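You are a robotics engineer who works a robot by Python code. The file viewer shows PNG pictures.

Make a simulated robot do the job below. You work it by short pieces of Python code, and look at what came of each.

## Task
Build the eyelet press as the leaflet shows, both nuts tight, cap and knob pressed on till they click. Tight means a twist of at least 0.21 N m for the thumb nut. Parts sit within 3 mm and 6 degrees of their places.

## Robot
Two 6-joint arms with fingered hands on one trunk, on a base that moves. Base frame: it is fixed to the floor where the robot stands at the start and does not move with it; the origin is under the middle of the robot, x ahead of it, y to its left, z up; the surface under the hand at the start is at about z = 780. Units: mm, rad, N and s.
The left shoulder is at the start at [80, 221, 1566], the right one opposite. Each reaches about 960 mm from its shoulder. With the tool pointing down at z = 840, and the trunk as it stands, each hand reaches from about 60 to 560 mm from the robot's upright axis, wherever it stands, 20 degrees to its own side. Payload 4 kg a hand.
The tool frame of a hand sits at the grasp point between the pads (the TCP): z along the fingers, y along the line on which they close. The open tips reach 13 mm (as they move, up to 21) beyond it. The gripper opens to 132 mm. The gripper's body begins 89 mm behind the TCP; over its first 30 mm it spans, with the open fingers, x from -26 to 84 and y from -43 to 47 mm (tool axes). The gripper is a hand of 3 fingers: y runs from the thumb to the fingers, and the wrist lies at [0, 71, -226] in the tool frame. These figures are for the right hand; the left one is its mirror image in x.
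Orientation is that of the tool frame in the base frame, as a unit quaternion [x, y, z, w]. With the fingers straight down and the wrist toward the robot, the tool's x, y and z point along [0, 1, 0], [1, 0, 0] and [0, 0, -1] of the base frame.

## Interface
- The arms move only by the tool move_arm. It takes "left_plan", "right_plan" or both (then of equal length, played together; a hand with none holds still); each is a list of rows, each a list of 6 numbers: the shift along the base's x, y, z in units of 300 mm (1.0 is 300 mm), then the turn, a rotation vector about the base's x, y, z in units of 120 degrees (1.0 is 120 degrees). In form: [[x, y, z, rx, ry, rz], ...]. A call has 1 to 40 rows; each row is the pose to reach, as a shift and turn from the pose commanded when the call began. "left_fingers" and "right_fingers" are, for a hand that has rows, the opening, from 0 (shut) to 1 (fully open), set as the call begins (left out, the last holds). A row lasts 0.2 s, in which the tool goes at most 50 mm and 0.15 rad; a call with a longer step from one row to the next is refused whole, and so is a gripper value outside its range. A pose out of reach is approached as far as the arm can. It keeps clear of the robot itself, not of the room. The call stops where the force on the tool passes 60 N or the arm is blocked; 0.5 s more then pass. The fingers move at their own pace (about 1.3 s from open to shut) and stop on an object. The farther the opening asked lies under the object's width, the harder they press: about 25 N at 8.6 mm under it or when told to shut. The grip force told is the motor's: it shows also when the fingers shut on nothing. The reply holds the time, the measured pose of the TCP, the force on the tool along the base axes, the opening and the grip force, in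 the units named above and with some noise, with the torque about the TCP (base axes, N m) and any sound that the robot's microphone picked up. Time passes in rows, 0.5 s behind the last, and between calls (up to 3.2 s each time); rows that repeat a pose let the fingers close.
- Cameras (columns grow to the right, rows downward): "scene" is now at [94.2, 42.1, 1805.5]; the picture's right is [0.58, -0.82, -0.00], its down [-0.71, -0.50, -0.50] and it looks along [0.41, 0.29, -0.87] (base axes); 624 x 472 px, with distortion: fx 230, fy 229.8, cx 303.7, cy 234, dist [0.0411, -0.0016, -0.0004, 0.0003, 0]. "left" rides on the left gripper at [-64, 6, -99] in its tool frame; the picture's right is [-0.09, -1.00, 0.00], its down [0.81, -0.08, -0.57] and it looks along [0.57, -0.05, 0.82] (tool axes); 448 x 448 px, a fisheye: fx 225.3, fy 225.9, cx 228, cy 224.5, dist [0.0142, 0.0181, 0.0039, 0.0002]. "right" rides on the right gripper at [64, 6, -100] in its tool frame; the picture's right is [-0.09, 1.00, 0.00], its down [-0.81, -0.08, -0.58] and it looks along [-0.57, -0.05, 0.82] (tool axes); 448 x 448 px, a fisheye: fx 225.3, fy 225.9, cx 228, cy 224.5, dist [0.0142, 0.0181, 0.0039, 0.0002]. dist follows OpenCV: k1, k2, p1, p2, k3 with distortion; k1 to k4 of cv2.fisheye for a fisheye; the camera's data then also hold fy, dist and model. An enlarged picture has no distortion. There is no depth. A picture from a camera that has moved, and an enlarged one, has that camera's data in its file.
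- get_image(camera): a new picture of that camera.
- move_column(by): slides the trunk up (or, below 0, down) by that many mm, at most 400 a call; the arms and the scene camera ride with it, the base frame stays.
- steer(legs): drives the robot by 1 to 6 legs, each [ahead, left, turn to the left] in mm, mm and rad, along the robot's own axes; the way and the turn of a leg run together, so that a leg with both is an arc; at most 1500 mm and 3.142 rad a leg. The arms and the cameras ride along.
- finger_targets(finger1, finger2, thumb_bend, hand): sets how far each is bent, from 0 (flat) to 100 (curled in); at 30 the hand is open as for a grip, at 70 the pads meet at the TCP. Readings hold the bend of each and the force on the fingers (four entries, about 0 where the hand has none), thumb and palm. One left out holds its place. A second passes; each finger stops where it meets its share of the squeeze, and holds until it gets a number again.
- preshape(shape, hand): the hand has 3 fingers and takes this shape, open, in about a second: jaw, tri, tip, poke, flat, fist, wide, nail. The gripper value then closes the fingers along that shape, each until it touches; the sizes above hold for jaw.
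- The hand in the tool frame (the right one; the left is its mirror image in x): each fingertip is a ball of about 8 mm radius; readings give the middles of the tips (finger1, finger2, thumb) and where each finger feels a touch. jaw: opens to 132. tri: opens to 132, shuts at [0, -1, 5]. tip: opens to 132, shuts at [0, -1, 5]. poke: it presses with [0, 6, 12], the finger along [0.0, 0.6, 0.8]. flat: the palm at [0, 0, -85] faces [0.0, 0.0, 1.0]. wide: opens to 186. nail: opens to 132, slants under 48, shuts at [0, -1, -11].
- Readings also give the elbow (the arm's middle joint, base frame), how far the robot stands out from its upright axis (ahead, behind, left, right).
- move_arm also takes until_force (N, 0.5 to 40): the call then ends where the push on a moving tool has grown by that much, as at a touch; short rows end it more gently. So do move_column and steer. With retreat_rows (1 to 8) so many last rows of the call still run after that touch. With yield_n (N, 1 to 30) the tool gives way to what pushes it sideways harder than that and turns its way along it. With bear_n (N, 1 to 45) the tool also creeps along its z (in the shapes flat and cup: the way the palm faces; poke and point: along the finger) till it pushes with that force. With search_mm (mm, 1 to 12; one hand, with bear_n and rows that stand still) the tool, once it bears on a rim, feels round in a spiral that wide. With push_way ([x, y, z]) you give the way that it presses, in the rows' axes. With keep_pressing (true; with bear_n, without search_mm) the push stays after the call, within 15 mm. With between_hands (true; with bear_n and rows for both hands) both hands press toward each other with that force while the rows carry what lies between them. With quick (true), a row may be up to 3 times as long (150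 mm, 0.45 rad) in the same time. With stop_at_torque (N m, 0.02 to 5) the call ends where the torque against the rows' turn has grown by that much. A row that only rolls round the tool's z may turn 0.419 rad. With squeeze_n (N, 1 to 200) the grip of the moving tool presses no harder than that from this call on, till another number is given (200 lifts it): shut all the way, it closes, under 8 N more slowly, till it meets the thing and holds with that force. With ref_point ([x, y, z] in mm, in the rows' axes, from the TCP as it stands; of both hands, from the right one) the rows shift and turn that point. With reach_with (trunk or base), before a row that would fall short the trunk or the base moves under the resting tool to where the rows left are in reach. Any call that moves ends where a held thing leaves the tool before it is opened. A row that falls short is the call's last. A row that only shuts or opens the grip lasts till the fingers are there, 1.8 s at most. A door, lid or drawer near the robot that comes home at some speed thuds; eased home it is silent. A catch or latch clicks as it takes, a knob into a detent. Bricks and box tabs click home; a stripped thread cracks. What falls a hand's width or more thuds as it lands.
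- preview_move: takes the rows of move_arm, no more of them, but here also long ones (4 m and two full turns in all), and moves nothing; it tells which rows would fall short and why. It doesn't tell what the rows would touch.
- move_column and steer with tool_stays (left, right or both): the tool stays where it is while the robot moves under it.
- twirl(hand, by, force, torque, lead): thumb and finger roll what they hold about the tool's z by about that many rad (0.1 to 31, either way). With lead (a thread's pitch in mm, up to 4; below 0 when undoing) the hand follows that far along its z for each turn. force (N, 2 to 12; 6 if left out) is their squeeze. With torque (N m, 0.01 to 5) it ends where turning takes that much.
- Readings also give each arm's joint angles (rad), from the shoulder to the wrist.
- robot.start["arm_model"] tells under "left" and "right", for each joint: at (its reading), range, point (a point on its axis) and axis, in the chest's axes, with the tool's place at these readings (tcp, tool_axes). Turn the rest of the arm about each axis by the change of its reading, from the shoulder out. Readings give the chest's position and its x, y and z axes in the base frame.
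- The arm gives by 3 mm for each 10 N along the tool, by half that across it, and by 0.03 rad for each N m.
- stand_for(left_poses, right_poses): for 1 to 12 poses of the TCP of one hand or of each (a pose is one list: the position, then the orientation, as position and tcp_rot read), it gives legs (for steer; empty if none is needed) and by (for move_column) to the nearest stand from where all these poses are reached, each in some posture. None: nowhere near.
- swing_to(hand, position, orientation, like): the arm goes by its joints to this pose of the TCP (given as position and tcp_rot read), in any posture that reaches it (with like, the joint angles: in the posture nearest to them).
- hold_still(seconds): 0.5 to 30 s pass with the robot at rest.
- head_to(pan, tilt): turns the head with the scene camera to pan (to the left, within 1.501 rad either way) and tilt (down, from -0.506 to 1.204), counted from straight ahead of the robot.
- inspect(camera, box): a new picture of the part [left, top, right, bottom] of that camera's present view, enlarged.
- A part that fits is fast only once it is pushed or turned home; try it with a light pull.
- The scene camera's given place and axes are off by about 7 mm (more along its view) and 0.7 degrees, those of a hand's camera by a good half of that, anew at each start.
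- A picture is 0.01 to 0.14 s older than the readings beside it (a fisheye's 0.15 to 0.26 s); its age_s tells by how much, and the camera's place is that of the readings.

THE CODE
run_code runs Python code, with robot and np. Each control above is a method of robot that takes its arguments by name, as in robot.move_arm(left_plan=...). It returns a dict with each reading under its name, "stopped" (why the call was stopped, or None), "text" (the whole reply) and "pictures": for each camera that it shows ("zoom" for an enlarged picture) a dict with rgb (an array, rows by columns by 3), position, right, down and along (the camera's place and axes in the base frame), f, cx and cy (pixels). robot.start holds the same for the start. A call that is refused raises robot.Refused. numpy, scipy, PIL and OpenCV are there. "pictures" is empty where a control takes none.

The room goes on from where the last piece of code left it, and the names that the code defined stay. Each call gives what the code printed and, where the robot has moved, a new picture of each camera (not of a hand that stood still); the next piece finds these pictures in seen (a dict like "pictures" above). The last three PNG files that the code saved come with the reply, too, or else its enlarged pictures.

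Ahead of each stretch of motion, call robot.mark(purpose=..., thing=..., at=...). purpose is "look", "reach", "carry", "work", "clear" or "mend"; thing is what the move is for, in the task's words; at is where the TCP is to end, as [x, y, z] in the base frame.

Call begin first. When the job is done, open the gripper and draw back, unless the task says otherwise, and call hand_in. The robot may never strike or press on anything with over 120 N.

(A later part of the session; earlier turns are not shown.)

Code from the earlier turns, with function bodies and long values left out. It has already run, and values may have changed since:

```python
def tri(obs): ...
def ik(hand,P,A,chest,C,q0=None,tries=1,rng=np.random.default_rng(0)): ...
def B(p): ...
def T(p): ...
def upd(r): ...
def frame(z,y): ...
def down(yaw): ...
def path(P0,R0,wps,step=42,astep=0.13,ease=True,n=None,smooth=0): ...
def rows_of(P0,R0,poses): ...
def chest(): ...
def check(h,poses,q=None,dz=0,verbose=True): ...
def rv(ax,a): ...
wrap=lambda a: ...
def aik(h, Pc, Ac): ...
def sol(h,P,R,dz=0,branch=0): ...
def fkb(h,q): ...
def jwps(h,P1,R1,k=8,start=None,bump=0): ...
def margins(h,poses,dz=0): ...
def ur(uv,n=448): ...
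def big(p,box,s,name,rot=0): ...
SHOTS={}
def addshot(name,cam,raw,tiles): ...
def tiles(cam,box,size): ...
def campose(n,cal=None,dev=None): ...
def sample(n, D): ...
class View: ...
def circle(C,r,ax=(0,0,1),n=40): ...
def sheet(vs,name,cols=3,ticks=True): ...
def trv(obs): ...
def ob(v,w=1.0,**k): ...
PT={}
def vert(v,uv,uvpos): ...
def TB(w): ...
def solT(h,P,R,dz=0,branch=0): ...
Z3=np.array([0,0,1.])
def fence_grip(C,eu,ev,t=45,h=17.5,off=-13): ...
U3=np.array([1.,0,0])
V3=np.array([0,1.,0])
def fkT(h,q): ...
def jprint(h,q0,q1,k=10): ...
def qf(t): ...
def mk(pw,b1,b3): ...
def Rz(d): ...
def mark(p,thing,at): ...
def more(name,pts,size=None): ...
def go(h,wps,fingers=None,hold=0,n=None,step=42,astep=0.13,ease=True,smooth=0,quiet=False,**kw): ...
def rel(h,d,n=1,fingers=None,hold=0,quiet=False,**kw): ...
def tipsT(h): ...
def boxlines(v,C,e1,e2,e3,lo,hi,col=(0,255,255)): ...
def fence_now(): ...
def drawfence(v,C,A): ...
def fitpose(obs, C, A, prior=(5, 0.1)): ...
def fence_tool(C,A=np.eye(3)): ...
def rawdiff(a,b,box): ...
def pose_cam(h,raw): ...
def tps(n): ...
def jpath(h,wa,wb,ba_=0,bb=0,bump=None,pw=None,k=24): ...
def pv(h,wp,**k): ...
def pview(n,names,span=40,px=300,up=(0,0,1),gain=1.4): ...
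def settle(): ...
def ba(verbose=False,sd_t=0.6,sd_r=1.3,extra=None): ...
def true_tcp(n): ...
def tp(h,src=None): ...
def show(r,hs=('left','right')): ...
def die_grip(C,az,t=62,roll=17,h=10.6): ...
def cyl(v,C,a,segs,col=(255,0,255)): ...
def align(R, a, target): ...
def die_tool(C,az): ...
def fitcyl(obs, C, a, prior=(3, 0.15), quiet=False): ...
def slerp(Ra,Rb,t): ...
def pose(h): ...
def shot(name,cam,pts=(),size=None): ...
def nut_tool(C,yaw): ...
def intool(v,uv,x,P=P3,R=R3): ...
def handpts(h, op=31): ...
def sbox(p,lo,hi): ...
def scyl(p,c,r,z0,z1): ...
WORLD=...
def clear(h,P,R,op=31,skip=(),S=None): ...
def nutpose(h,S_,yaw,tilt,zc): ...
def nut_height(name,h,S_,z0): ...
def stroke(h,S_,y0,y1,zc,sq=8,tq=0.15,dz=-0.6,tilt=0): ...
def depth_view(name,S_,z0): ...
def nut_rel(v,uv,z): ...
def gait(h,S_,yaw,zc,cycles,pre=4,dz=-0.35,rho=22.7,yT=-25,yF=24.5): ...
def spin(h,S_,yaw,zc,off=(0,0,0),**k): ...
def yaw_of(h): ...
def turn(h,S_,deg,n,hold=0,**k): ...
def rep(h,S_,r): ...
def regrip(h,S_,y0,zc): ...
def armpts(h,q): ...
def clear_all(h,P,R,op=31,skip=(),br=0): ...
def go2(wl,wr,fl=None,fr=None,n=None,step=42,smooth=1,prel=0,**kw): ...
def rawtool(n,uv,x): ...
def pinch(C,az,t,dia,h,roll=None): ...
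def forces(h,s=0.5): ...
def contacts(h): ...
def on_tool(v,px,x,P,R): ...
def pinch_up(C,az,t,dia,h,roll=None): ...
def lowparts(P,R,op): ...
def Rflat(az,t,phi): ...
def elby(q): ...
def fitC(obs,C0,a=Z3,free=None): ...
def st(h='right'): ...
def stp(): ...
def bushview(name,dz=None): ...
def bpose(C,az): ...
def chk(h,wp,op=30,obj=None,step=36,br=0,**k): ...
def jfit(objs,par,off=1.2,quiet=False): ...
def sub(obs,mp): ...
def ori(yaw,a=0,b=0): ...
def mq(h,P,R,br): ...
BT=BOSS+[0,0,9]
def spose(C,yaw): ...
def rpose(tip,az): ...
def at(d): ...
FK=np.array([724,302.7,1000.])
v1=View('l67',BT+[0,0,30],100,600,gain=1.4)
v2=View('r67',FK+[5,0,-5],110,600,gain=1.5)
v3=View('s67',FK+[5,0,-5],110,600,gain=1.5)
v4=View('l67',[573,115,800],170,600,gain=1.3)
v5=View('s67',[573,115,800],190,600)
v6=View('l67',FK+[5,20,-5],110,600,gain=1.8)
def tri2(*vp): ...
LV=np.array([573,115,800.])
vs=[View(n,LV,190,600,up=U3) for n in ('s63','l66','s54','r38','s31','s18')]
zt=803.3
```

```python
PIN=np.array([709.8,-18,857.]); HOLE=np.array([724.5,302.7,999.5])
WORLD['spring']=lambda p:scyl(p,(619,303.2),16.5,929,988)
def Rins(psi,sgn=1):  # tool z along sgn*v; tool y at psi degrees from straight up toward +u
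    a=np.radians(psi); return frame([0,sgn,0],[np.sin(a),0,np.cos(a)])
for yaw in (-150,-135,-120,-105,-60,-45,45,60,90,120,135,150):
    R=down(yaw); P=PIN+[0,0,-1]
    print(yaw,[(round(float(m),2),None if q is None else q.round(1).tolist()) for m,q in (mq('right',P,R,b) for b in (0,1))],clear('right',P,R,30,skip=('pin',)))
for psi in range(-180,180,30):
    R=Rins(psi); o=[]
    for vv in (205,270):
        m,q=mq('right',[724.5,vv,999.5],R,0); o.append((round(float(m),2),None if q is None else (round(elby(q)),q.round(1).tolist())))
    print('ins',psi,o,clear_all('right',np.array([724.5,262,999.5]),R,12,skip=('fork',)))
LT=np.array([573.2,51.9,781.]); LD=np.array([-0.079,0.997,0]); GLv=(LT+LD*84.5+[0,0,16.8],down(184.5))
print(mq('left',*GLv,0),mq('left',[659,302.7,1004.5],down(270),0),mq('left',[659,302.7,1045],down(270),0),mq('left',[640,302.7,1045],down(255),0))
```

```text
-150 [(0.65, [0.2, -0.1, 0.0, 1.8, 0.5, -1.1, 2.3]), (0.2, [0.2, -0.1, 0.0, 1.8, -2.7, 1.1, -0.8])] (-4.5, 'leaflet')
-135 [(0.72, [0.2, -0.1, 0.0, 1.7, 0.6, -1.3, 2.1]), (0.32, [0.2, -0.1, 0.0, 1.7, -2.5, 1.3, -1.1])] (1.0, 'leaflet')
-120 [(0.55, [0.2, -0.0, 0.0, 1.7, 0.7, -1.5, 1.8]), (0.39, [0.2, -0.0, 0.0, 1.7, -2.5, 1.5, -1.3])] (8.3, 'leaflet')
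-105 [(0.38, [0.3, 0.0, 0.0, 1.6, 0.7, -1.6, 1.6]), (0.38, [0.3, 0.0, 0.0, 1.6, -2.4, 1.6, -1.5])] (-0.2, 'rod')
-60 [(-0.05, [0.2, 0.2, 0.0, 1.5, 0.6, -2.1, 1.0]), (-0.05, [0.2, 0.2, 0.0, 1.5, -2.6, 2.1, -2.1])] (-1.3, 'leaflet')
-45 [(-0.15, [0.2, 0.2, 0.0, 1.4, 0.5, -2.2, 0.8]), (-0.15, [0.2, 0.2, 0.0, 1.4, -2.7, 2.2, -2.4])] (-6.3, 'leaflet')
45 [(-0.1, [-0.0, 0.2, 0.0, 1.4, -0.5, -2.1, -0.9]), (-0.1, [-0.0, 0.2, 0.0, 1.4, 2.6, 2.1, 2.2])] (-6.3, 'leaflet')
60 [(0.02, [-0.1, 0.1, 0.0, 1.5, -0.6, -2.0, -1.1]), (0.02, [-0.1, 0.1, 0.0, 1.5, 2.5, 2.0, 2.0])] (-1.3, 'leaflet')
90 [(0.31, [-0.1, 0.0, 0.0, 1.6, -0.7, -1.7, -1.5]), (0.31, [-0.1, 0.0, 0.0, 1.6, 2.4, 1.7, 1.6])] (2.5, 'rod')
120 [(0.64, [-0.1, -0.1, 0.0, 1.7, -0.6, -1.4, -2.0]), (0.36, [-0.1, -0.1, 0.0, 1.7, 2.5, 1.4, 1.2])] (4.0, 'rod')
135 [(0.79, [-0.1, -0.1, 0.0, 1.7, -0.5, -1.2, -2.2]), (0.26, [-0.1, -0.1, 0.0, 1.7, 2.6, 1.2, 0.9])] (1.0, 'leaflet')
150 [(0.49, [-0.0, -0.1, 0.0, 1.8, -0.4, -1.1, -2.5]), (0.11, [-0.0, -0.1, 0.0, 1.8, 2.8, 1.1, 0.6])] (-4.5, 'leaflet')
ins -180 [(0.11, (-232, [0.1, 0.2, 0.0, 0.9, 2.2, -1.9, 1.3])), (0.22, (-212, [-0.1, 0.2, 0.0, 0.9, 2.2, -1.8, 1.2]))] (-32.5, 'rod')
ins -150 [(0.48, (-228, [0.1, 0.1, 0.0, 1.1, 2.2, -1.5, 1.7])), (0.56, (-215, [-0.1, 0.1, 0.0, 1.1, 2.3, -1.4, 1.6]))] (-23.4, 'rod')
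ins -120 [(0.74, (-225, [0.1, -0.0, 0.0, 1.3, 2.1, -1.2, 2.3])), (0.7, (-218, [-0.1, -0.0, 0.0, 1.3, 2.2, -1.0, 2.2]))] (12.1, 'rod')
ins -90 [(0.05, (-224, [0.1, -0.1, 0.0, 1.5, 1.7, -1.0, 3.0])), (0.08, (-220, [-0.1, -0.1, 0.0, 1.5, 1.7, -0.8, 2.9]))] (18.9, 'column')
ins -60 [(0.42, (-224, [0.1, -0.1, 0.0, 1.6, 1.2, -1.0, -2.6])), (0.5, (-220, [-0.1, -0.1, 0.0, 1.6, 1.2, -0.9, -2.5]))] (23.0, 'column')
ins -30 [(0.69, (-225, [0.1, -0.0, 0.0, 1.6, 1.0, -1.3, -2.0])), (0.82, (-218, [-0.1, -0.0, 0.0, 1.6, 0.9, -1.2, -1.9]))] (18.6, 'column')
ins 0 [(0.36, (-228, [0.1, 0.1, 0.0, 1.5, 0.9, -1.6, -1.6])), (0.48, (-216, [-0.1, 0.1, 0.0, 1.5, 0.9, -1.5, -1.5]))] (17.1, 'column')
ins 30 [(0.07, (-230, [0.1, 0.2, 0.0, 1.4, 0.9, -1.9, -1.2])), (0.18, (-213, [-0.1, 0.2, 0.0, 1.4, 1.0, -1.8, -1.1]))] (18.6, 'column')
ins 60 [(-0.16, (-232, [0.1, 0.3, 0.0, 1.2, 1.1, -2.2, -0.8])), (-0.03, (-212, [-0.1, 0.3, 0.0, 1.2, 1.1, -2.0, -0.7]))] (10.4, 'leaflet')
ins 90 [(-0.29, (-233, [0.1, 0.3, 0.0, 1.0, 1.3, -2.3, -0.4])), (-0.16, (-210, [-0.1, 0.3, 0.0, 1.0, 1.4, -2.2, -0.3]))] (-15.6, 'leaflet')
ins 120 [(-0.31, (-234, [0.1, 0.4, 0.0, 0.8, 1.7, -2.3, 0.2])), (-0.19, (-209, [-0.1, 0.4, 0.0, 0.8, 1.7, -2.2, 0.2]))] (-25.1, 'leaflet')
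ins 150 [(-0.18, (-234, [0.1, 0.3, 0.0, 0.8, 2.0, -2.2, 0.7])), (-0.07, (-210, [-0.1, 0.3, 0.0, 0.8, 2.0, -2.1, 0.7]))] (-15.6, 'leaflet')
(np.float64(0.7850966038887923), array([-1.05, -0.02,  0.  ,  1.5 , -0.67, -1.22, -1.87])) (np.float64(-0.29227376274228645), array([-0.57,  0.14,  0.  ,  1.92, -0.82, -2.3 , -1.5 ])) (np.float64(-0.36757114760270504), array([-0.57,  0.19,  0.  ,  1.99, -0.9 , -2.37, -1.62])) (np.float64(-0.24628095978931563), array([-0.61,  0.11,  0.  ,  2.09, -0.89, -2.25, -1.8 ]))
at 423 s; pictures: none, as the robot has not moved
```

```python
for y0 in (184.5,4.5):
    for a,b in ((0,0),(12,0),(-12,0),(0,-10),(0,10),(15,-10),(-15,-10),(15,10),(-15,10)):
        o=[mq('left',P,ori(y,a,b),0)[0] for P,y in ((GLv[0],y0),(GLv[0]+[0,0,60],y0),([560,200,960],y0+45),([640,302.7,1040],y0+85.5),([659,302.7,1004.5],y0+85.5))]
        print(y0,a,b,np.round(o,2))
for dz in (60,110):
    print(dz,[round(float(solT('left',np.array(P,float),ori(y,12,0),dz,0)[0]),2) for P,y in ((GLv[0],184.5),([640,302.7,1040],270),([659,302.7,1004.5],270))],[round(float(solT('left',np.array(P,float),ori(y,0,0),dz,0)[0]),2) for P,y in ((GLv[0],4.5),([640,302.7,1040],90),([659,302.7,1004.5],90))])
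```

```text
184.5 0 0 [ 0.79  0.64 -0.03 -0.38 -0.29]
184.5 12 0 [ 0.88  0.77  0.11 -0.28 -0.18]
184.5 -12 0 [ 0.63  0.49 -0.15 -0.47 -0.38]
184.5 0 -10 [ 0.75  0.6  -0.01 -0.36 -0.26]
184.5 0 10 [ 0.72  0.67 -0.06 -0.39 -0.32]
184.5 15 -10 [ 0.97  0.78  0.22 -0.18 -0.07]
184.5 -15 -10 [ 0.57  0.41 -0.18 -0.5  -0.4 ]
184.5 15 10 [ 0.78  0.77  0.07 -0.3  -0.22]
184.5 -15 10 [ 0.61  0.5  -0.16 -0.47 -0.4 ]
4.5 0 0 [ 0.11 -0.05  0.06  0.09  0.17]
4.5 12 0 [ 0.06 -0.11 -0.06 -0.03  0.05]
4.5 -12 0 [0.17 0.03 0.22 0.25 0.34]
4.5 0 -10 [0.2  0.04 0.07 0.02 0.12]
4.5 0 10 [ 0.04 -0.12  0.05  0.15  0.21]
4.5 15 -10 [ 0.11 -0.07 -0.1  -0.12 -0.04]
4.5 -15 -10 [0.32 0.17 0.32 0.24 0.35]
4.5 15 10 [ 0.04 -0.16 -0.07  0.03  0.08]
4.5 -15 10 [ 0.08 -0.06  0.2   0.24  0.36]
60 [0.88, -0.16, -0.06] [0.29, 0.23, 0.31]
110 [0.88, -0.05, 0.04] [0.49, 0.35, 0.42]
at 423 s; pictures: none, as the robot has not moved
```

```python
RL=ori(4.5,-12,0); GLv=(LT+LD*84.5+[0,0,14.4]-RL@[0,0,4.3],RL); ALv=(GLv[0]-RL[:,2]*45+[0,0,0],RL)
WORLD['lever']=lambda p:np.minimum(sbox(p,(552,52,780),(583,199,803)),scyl(p,(566.8,136),10,780,832))
P0,R0=tp('right'); p35=np.array([-.574,.819,0]); f35=np.array([.819,.574,0])
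RP=down(-120); GP=(PIN+[0,0,0],RP); AP=(PIN+[-4,0,40],RP)
w1=(P0-p35*3+[0,0,16]-f35*8,R0); w2=(P0+[-8,-60,24],R0)
wr=[w1]+jpath('right',w2,(PIN+[-14,0,85],RP),0,0,bump=[0,0,0,0.22,0,0,0],pw=[1.3,1,1,1,1,.8,1])[1::2]+[AP]
wr.insert(1,w2)
chk('right',wr,op=44,step=42)
wl=jpath('left',tp('left'),(ALv[0]+[-4,12,30],RL),0,0,bump=[0,-0.12,0,0.32,0,0,0],pw=[1.2,1,1,1,1,1,.9])[1::2]+[ALv]
chk('left',wl,op=34,step=42)
```

```text
[ 607.  297. 1003.] 0.5 (7.9, 'spring') None (-305, array([-0.61, -0.51,  0.  ,  2.06,  1.05, -0.78,  0.29]))
[ 605.  257. 1009.] 0.45 (13.5, 'spring') None (-291, array([-0.43, -0.58,  0.  ,  2.11,  1.13, -0.93,  0.16]))
[ 618.  250. 1026.] 0.4 (24.4, 'spring') None (-274, array([-0.34, -0.54,  0.  ,  2.17,  1.1 , -1.08,  0.3 ]))
[ 642.  240. 1041.] 0.35 (42.7, 'spring') None (-260, array([-0.29, -0.48,  0.  ,  2.22,  1.04, -1.17,  0.51]))
[ 662.  223. 1049.] 0.32 (60.4, 'fork') None (-249, array([-0.24, -0.43,  0.  ,  2.25,  1.  , -1.24,  0.69]))
[ 678.  204. 1050.] 0.31 (59.3, 'fork') None (-241, array([-0.19, -0.38,  0.  ,  2.26,  0.96, -1.3 ,  0.84]))
[ 691.  184. 1046.] 0.31 (67.3, 'fork') None (-234, array([-0.15, -0.34,  0.  ,  2.26,  0.93, -1.34,  0.97]))
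[ 701.  164. 1039.] 0.31 (80.2, 'fork') None (-229, array([-0.11, -0.31,  0.  ,  2.25,  0.9 , -1.38,  1.09]))
[ 708.  143. 1030.] 0.33 (91.9, 'fork') None (-226, array([-0.07, -0.27,  0.  ,  2.24,  0.87, -1.42,  1.21]))
[ 713.  123. 1020.] 0.35 (83.1, 'rod') None (-223, array([-0.03, -0.24,  0.  ,  2.21,  0.85, -1.45,  1.31]))
[ 716.  103. 1009.] 0.38 (65.9, 'rod') None (-222, array([ 0.01, -0.21,  0.  ,  2.19,  0.82, -1.48,  1.41]))
[717.  84. 997.] 0.41 (52.2, 'rod') None (-221, array([ 0.05, -0.19,  0.  ,  2.16,  0.8 , -1.51,  1.5 ]))
[716.  65. 986.] 0.44 (41.9, 'rod') None (-221, array([ 0.08, -0.16,  0.  ,  2.12,  0.77, -1.54,  1.59]))
[714.  46. 975.] 0.44 (37.6, 'rod') None (-221, array([ 0.12, -0.13,  0.  ,  2.09,  0.75, -1.57,  1.68]))
[710.  28. 965.] 0.41 (31.0, 'rod') None (-223, array([ 0.16, -0.11,  0.  ,  2.05,  0.73, -1.59,  1.76]))
[706.  11. 956.] 0.39 (20.5, 'rod') None (-225, array([ 0.19, -0.08,  0.  ,  2.01,  0.71, -1.62,  1.85]))
[700.  -5. 948.] 0.36 (18.8, 'rod') None (-227, array([ 0.22, -0.06,  0.  ,  1.98,  0.69, -1.64,  1.93]))
[698. -18. 934.] 0.37 (21.0, 'rod') None (-229, array([ 0.25, -0.04,  0.  ,  1.92,  0.67, -1.64,  1.98]))
[703. -18. 909.] 0.43 (12.6, 'rod') None (-230, array([ 0.25, -0.04,  0.  ,  1.84,  0.67, -1.58,  1.94]))
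[706. -18. 897.] 0.45 (11.7, 'rod') None (-230, array([ 0.25, -0.03,  0.  ,  1.81,  0.67, -1.55,  1.92]))
20 every row is in reach
[622. 399. 987.] 0.24 (54.4, 'spring') None (-238, array([-0.24, -0.31,  0.  ,  2.33, -0.27, -1.39, -2.67]))
[620. 381. 991.] 0.23 (35.9, 'spring') None (-239, array([-0.24, -0.3 ,  0.  ,  2.34, -0.24, -1.41, -2.55]))
[619. 364. 994.] 0.22 (18.6, 'spring') None (-240, array([-0.25, -0.31,  0.  ,  2.35, -0.22, -1.42, -2.43]))
[617. 346. 999.] 0.21 (7.9, 'spring') None (-240, array([-0.26, -0.31,  0.  ,  2.35, -0.19, -1.44, -2.3 ]))
[ 616.  329. 1005.] 0.2 (13.4, 'spring') None (-241, array([-0.27, -0.31,  0.  ,  2.36, -0.16, -1.47, -2.18]))
[ 615.  312. 1012.] 0.2 (8.1, 'spring') None (-242, array([-0.28, -0.31,  0.  ,  2.37, -0.13, -1.48, -2.05]))
[ 615.  296. 1019.] 0.19 (10.2, 'spring') None (-242, array([-0.29, -0.31,  0.  ,  2.37, -0.1 , -1.51, -1.93]))
[ 615.  281. 1027.] 0.19 (15.9, 'spring') None (-243, array([-0.3 , -0.31,  0.  ,  2.38, -0.07, -1.53, -1.8 ]))
[ 615.  266. 1034.] 0.19 (22.9, 'spring') None (-244, array([-0.32, -0.3 ,  0.  ,  2.38, -0.04, -1.55, -1.67]))
[ 615.  253. 1040.] 0.19 (28.6, 'spring') None (-244, array([-0.33, -0.3 ,  0.  ,  2.38, -0.01, -1.58, -1.54]))
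[ 616.  240. 1046.] 0.19 (31.7, 'spring') None (-245, array([-0.35, -0.3 ,  0.  ,  2.37,  0.03, -1.6 , -1.41]))
[ 617.  229. 1049.] 0.2 (30.0, 'spring') None (-244, array([-0.36, -0.29,  0.  ,  2.36,  0.06, -1.63, -1.28]))
[ 619.  219. 1052.] 0.21 (28.0, 'spring') None (-244, array([-0.38, -0.28,  0.  ,  2.35,  0.1 , -1.65, -1.14]))
[ 621.  210. 1051.] 0.23 (26.3, 'spring') None (-244, array([-0.39, -0.27,  0.  ,  2.33,  0.13, -1.68, -1.01]))
[ 623.  201. 1049.] 0.25 (27.9, 'spring') None (-243, array([-0.41, -0.26,  0.  ,  2.31,  0.17, -1.7 , -0.88]))
[ 625.  193. 1044.] 0.28 (32.3, 'spring') None (-242, array([-0.43, -0.25,  0.  ,  2.29,  0.2 , -1.73, -0.75]))
[ 627.  186. 1037.] 0.26 (38.9, 'spring') None (-240, array([-0.44, -0.23,  0.  ,  2.26,  0.24, -1.75, -0.62]))
[ 628.  180. 1028.] 0.23 (46.1, 'spring') None (-238, array([-0.46, -0.22,  0.  ,  2.23,  0.27, -1.78, -0.49]))
[ 628.  175. 1016.] 0.2 (52.4, 'spring') None (-236, array([-0.48, -0.2 ,  0.  ,  2.19,  0.31, -1.8 , -0.36]))
[ 628.  169. 1004.] 0.18 (53.9, 'spring') None (-233, array([-0.49, -0.18,  0.  ,  2.14,  0.35, -1.82, -0.24]))
[626. 165. 989.] 0.15 (53.6, 'spring') None (-229, array([-0.51, -0.16,  0.  ,  2.1 ,  0.38, -1.85, -0.11]))
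[624. 161. 974.] 0.13 (55.0, 'spring') None (-225, array([-0.53, -0.14,  0.  ,  2.05,  0.41, -1.88,  0.01]))
[619. 159. 958.] 0.1 (58.6, 'spring') None (-221, array([-0.55, -0.11,  0.  ,  2.  ,  0.45, -1.9 ,  0.13]))
[613. 156. 942.] 0.08 (61.8, 'spring') None (-216, array([-0.56, -0.09,  0.  ,  1.95,  0.48, -1.93,  0.25]))
[606. 155. 926.] 0.06 (64.0, 'spring') None (-211, array([-0.58, -0.07,  0.  ,  1.89,  0.52, -1.95,  0.37]))
[597. 155. 912.] 0.03 (60.7, 'lever') None (-205, array([-0.6 , -0.04,  0.  ,  1.83,  0.55, -1.98,  0.49]))
[587. 155. 898.] 0.01 (48.8, 'lever') None (-199, array([-0.61, -0.02,  0.  ,  1.77,  0.59, -2.  ,  0.6 ]))
[575. 156. 887.] -0.02 (41.4, 'lever') None (-193, array([-0.63,  0.01,  0.  ,  1.72,  0.62, -2.02,  0.72]))
[564. 158. 875.] -0.04 (35.5, 'lever') None (-186, array([-0.65,  0.04,  0.  ,  1.65,  0.65, -2.04,  0.84]))
[564. 151. 855.] 0.01 (15.9, 'lever') None (-180, array([-0.66,  0.06,  0.  ,  1.57,  0.65, -1.99,  0.82]))
[566. 146. 844.] 0.04 (8.6, 'lever') None (-177, array([-0.67,  0.07,  0.  ,  1.52,  0.64, -1.96,  0.81]))
31 left hand would fall short: row 26, 27, 28, 29, 30, 31 (row 26: the arm would meet the other arm; short by 16.0 mm and 0.14 rad; no clear posture reaches the last pose fr
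at 423 s; pictures: scene
```

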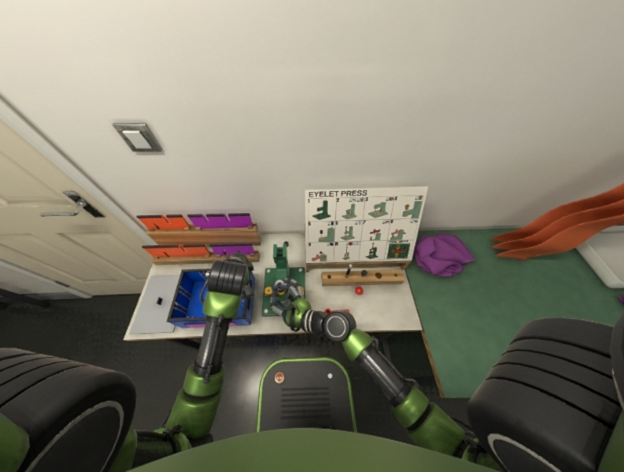

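```python
RL=ori(4.5,-14,0); GLv=(LT+LD*84.5+[0,0,14.8]-RL@[0,0,4.3],RL); ALv=(GLv[0]+[0,4,48],ori(4.5,-17,-4))
w0=jpath('left',tp('left'),(ALv[0]+[0,10,35],ori(4.5,-20,-10)),0,0,bump=[0,-0.1,0,0.25,0,0,0],pw=[1.2,1,1,1,1,1,.9])
wl=[]
for i,(Pw,Rw) in enumerate(w0):
    s=(i+1)/len(w0); Pw=Pw.copy(); Pw[2]=np.interp(s,[0,.15,.35,.55,.8,1],[985,1018,1036,1020,950,w0[-1][0][2]]); Pw[0]=np.interp(s,[0,.3,.7,1],[622,608,604,w0[-1][0][0]])
    if i%2: wl.append((Pw,Rw))
wl+=[ALv]
for Pw,Rw in wl: print(Pw.round(0),round(mq('left',Pw,Rw,0)[0],2),clear_all('left',Pw,Rw,34))
w1=(P0-p35*3+[0,0,22]-f35*4,R0); w2=(P0+[-4,-60,36],R0)
wr=[w1,w2]+jpath('right',w2,(PIN+[-14,0,85],RP),0,0,bump=[0,0,0,0.15,0,0,0],pw=[1.3,1,1,1,1,.8,1])[1::2]+[AP]
def both(wl,wr,nl,nr,dl=0,dr=0):
    pl=[pose('left')]*dl+path(*pose('left'),[TB(w) for w in wl],n=nl,smooth=1); pr=[pose('right')]*dr+path(*pose('right'),[TB(w) for w in wr],n=nr,smooth=1); n=max(len(pl),len(pr))
    pl+=[pl[-1]]*(n-len(pl)); pr+=[pr[-1]]*(n-len(pr))
    a=dict(left_plan=rows_of(*pose('left'),pl),right_plan=rows_of(*pose('right'),pr)); t=robot.preview_move(**a)['text'].split('\n')[0]; print(n,t[:300])
    for k in a:
        d=np.diff(np.vstack([np.zeros(6),a[k]]),axis=0); print(k,'max step',(np.linalg.norm(d[:,:3],axis=1)*300).max().round(1))
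    return a if t.startswith('every') else None
print(len(path(*pose('left'),[TB(w) for w in wl])),len(path(*pose('right'),[TB(w) for w in wr])))
a=both(wl,wr,31,20,dl=6)
```

```text
[ 618.  355. 1003.] 0.2 (15.5, 'spring')
[ 614.  309. 1020.] 0.18 (13.8, 'spring')
[ 610.  271. 1027.] 0.18 (16.0, 'spring')
[ 608.  241. 1034.] 0.19 (21.0, 'spring')
[ 607.  217. 1031.] 0.23 (7.4, 'spring')
[ 606.  198. 1024.] 0.27 (23.5, 'spring')
[ 605.  183. 1011.] 0.32 (46.1, 'spring')
[604. 171. 987.] 0.39 (51.8, 'spring')
[598. 161. 964.] 0.34 (65.0, 'spring')
[587. 154. 939.] 0.27 (71.4, 'spring')
[577. 151. 911.] 0.2 (57.9, 'lever')
[566. 151. 883.] 0.14 (37.2, 'lever')
[566. 141. 848.] 0.13 (9.6, 'lever')
31 20
37 every row is in reach
left_plan max step 18.3
right_plan max step 27.2
at 423 s; pictures: scene
```

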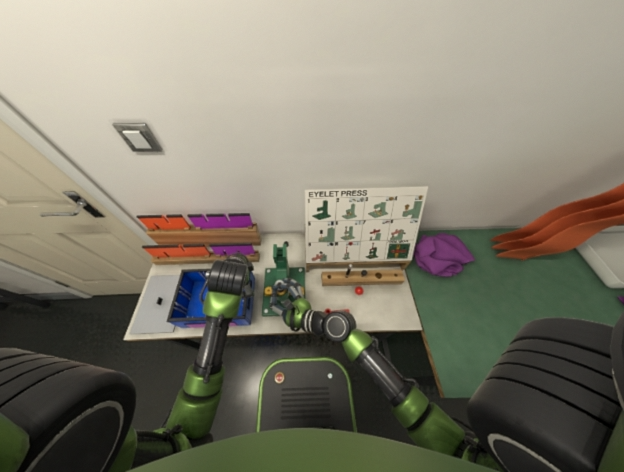

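```python
wl=[(Pw+[0,0,16*np.sin(np.pi*min(1,(i+1)/9))],Rw) for i,(Pw,Rw) in enumerate(wl)]
print([clear('left',Pw,Rw,34)[0] for Pw,Rw in wl])
mark('clear','ram',P0-p35*4)
r=rel('right',-p35*3.5+[0,0,-0.5],n=3,hold=1,fingers=42/132,quiet=True); st()
P0,R0=tp('right'); w1=(P0+[0,0,22]-f35*4,R0); w2=(P0+[-4,-60,36],R0)
wr=[w1,w2]+jpath('right',w2,(PIN+[-14,0,85],RP),0,0,bump=[0,0,0,0.15,0,0,0],pw=[1.3,1,1,1,1,.8,1])[1::2]+[AP]
a=both(wl,wr,31,20,dl=6)
if a:
    mark('reach','red lever',ALv[0])
    r=upd(robot.move_arm(**a,left_fingers=34/132)); show(r); settle()
```

```text
[19.5, 23.7, 29.8, 36.7, 22.5, 27.8, 48.5, 54.6, 65.0, 71.4, 57.9, 37.2, 9.6]
F [ 0.18  0.04 -1.23] ff [0.0, 0.0, 0.0, 0.1, 0.1, 0.0] grip 0.0 open 42.8 TCP [615.25 305.08 985.84] tips [[11.6, 27.6, 5.5], [-11.5, 29.6, 5.3], [0.1, -29.9, 4.6]]
  tipsT [[636.2, 291.9, 1003.6], [637.2, 281.7, 982.8], [601.1, 329.9, 976.0]]
  contact [631.51 287.38 981.51] n [-0.7   0.7  -0.16]
  contact [610.96 312.83 982.94] n [ 0.47 -0.82  0.33]
37 every row is in reach
left_plan max step 18.9
right_plan max step 27.3
t 432.9 stopped None
left T [566.17 140.71 847.01] (read [566.05 140.47 847.8 ] ) y [0.99 0.1  0.06] z [ 0.09 -0.28 -0.95] F [-0.01 -0.63 -1.  ] M [ 0.01 -0.03 -0.02] open 35.3 grip 0.1 ff [0.0, 0.1, 0.0, 0.0, 0.0, 0.0] touch None q [-0.67  0.01  0.    1.61  0.65 -1.88  0.77]
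right T [704.98 -18.22 895.96] (read [705.37 -17.11 895.8 ] ) y [-0.5  -0.86 -0.  ] z [ 0. -0. -1.] F [-0.16 -0.16  0.  ] M [-0.   -0.03  0.  ] open 42.2 grip 0.2 ff [0.0, 0.0, 0.0, 0.1, 0.1, 0.0] touch None q [ 0.25 -0.05  0.    1.83  0.67 -1.55  1.92]
at 433 s; pictures: scene, right, left
```

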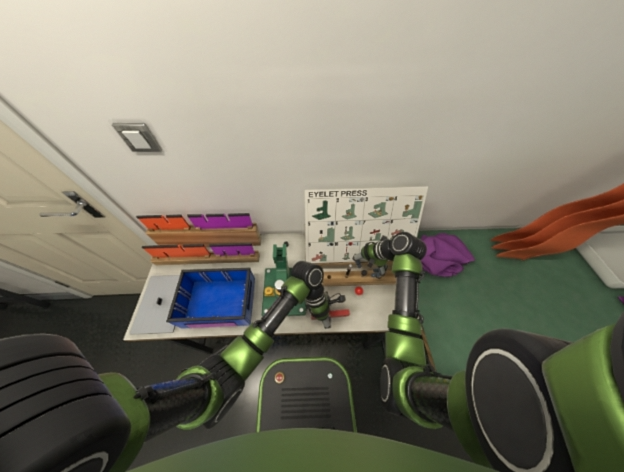

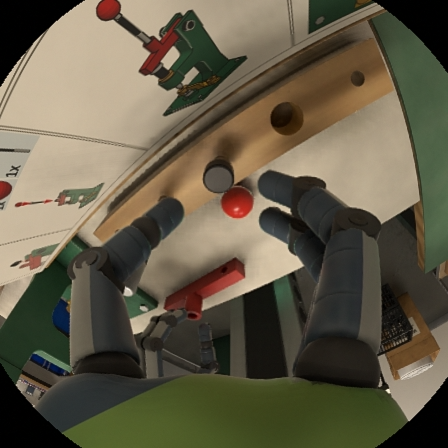

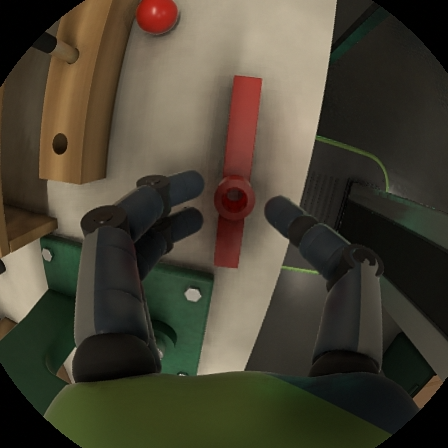

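```python
KN=np.array([656.8,0,796.])
def lever_pts(tail,d,n):  # tail: centre of the tail's bottom edge; d toward the free end; n up
    s=np.cross(n,d); return {k:tail+d*a+s*b+n*c for k,(a,b,c) in dict(t1=(0,9.8,22),t2=(0,-9.8,22),e1=(146.7,9.8,22),e2=(146.7,-9.8,22),b1=(0,9.8,0),b2=(0,-9.8,0),so=(84.5,0,51),ho=(19.3,0,11)).items()}
lp=lever_pts(LT,LD,Z3)
shot('l68','left',[lp['t1'],lp['so'],lp['e1'],KN]); shot('r68','right',[PIN,KN,lp['t1'],lp['so']]); shot('s68','scene',[BT+[0,0,40],PIN])
v1=View('l68',LT+LD*85+[0,0,25],190,900,up=-V3); v2=View('r68',LT+LD*60+[0,0,15],190,900,gain=1.3)
for v in (v1,v2):
    for X in lp.values(): v.cross(X,(0,255,255))
sheet([v1,v2],'a.png',2)
v3=View('r68',PIN+[0,0,-10],70,600,gain=1.5); cyl(v3,PIN,Z3,[(0,11),(-13,11),(-37,5)]); v4=View('r68',KN,70,600); v5=View('l68',KN,70,600); v6=View('s68',BT+[0,0,30],110,600)
for v in (v4,v5): v.cross(KN,(0,255,255))
sheet([v3,v4,v5,v6],'b.png',2)
```

```text
at 433 s; pictures: a.png, b.png
```

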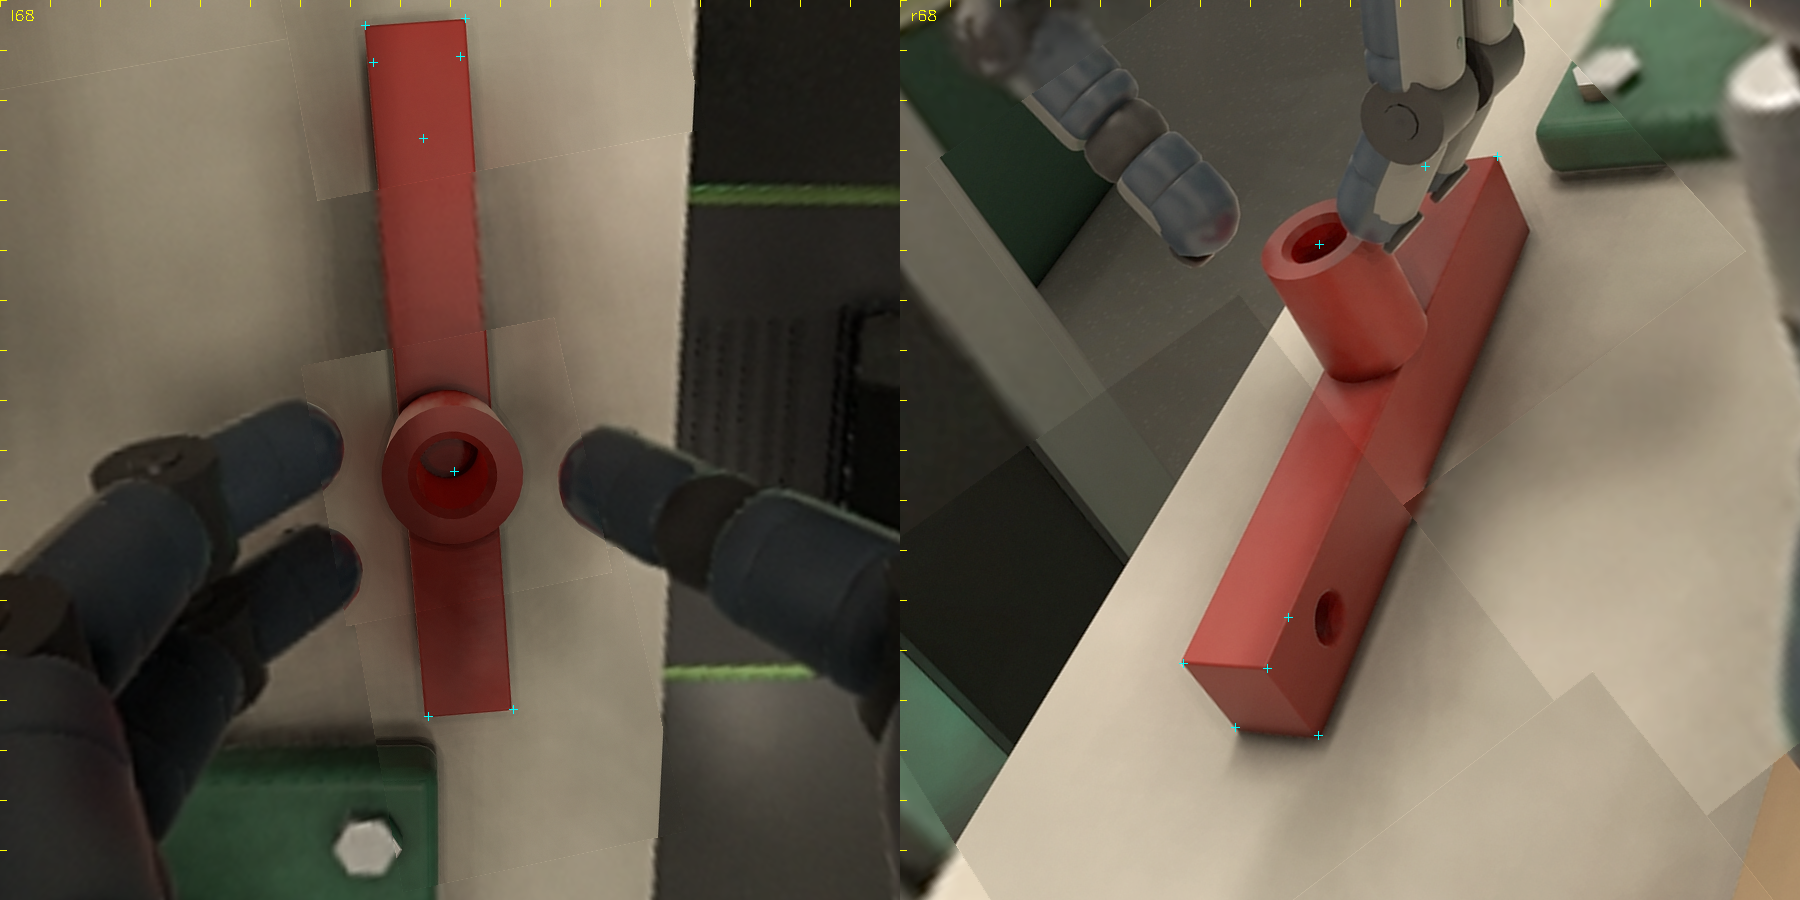

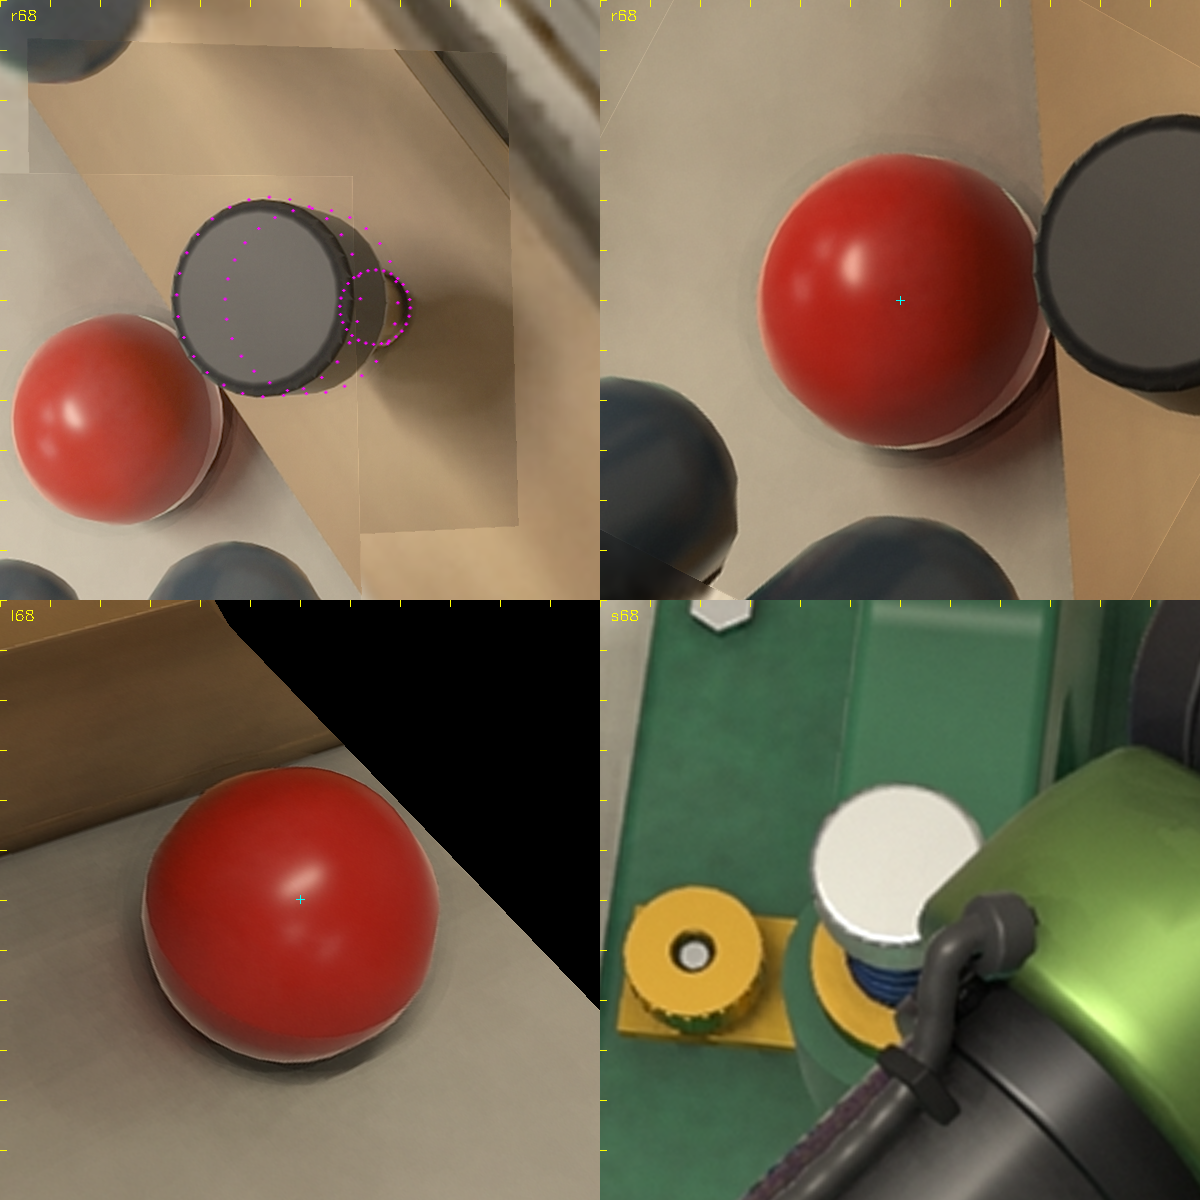

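```python
PIN=np.array([709.6,-17.7,857.2]); GP=(PIN+[0,0,-4.6]-RP@[0,2.4,4.3],RP)
print(clear('right',*GP,30,skip=('pin',)),clear('left',*GLv,34,skip=('lever','table')),lowparts and GLv[0])
wl=[(GLv[0]+[0,2,24],ori(4.5,-15,-1)),GLv]; wr=[(GP[0]+[-1,0,18],RP),GP]
a=both(wl,wr,7,7)
a['left_plan']+=a['left_plan'][-1:]*2; a['right_plan']+=a['right_plan'][-1:]*2
mark('reach','red lever',GLv[0])
r=upd(robot.move_arm(**a,right_fingers=30/132)); show(r)
print(tp('left')[0]-GLv[0],tp('right')[0]-GP[0]); print(tipsT('left'),tipsT('right'))
shot('r69','right',[PIN]); v3=View('r69',PIN+[0,0,-5],70,600,gain=1.5); cyl(v3,PIN,Z3,[(0,11),(-11,11)])
for t in tipsT('right'): v3.cross(t)
shot('l69','left',[lp['so'],lp['t1']]); v1=View('l69',LT+LD*70+[0,0,25],160,600,up=-V3)
for X in lp.values(): v1.cross(X,(0,255,255))
sheet([v1,v3],'a.png',2)
```

```text
(7.8, 'leaflet') (50.6, 'spring') [566.44 137.18 799.97]
7 every row is in reach
left_plan max step 8.7
right_plan max step 7.2
t 435.4 stopped None
left T [567.89 136.84 799.7 ] (read [568.  136.7 800.4] ) y [1.   0.08 0.01] z [ 0.03 -0.24 -0.97] F [0.99 0.39 0.2 ] M [-0.03  0.03  0.02] open 35.3 grip 0.0 ff [0.0, 0.0, 0.1, 0.0, 0.1, 0.1] touch None q [-0.68  0.08  0.    1.38  0.63 -1.83  0.71]
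right T [711.26 -16.49 857.26] (read [711.46 -16.08 857.7 ] ) y [-0.49 -0.87  0.  ] z [-0.  0. -1.] F [-0.6   0.11  0.7 ] M [-0.01  0.03  0.01] open 30.0 grip 0.0 ff [0.0, 0.0, 0.0, 0.1, 0.0, 0.0] touch None q [ 0.24 -0.04  0.    1.7   0.67 -1.46  1.85]
[ 1.45 -0.35 -0.28] [ 0.46 -0.87  0.36]
[[594.02 126.31 797.85]
 [591.86 148.83 792.26]
 [541.99 133.5  796.15]] [[709.98 -42.58 852.16]
 [689.51 -31.04 852.89]
 [722.92   4.6  853.06]]
at 435 s; pictures: scene, right, left, a.png
```

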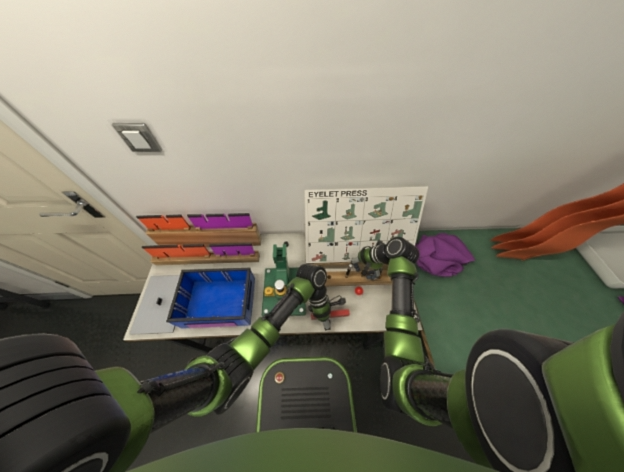

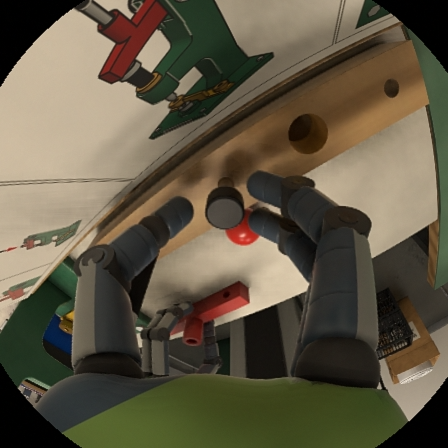

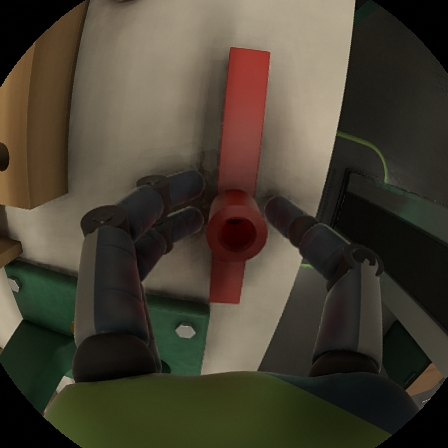

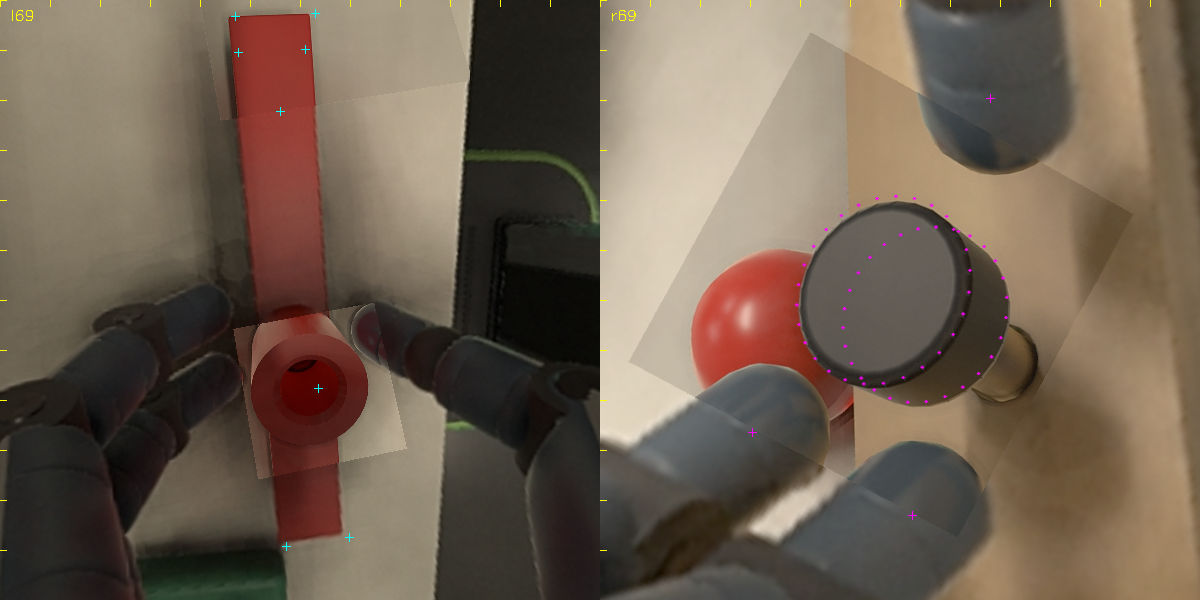

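```python
z6=[[0.]*6]*4
r=upd(robot.move_arm(left_plan=z6,right_plan=z6,left_fingers=0.,right_fingers=0.,squeeze_n=20)); print(r['stopped']); st('left'); st('right')
P,R=tp('left'); 
shot('l70','left',[lp['so'],lp['t1'],lp['e1']]); v1=View('l70',LT+LD*70+[0,0,25],170,800,up=-V3)
for X in lp.values(): v1.cross(X,(0,255,255))
shot('r70','right',[PIN,lp['ho'],lp['so']]); v3=View('r70',PIN+[0,0,-5],70,800,gain=1.5); cyl(v3,PIN,Z3,[(0,11),(-11,11)])
sheet([v1,v3],'a.png',2)
```

```text
None
F [ 0.39 -0.67 -0.12] ff [10.1, 7.9, 0.0, 0.1, 17.7, 0.0] grip 19.5 open 18.3 TCP [566.58 136.9  798.77] tips [[-12.7, 15.5, 4.8], [11.3, 15.0, 3.8], [0.1, -15.2, 2.9]]
  tipsT [[583.1, 124.7, 797.3], [580.8, 148.1, 792.4], [551.5, 135.1, 795.8]]
  contact [577.45 125.53 796.23] n [-0.97  0.14 -0.18]
  contact [575.52 148.34 792.53] n [-1.    0.04  0.02]
  contact [556.35 135.77 796.31] n [0.99 0.14 0.09]
F [-0.38 -0.07  0.23] ff [6.9, 8.4, 0.0, 0.0, 13.5, 0.1] grip 14.0 open 12.0 TCP [711.14 -16.57 856.94] tips [[12.6, 13.3, 5.1], [-11.5, 13.7, 6.0], [0.2, -14.7, 4.6]]
  tipsT [[715.5, -34.4, 851.8], [694.4, -22.8, 851.0], [718.6, -3.9, 852.3]]
  contact [713.8  -27.64 852.33] n [-0.24  0.97  0.07]
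  contact [699.09 -22.14 850.96] n [ 0.99  0.13 -0.  ]
  contact [715.71  -8.93 852.93] n [-0.49 -0.86  0.1 ]
at 438 s; pictures: scene, right, left, a.png
```

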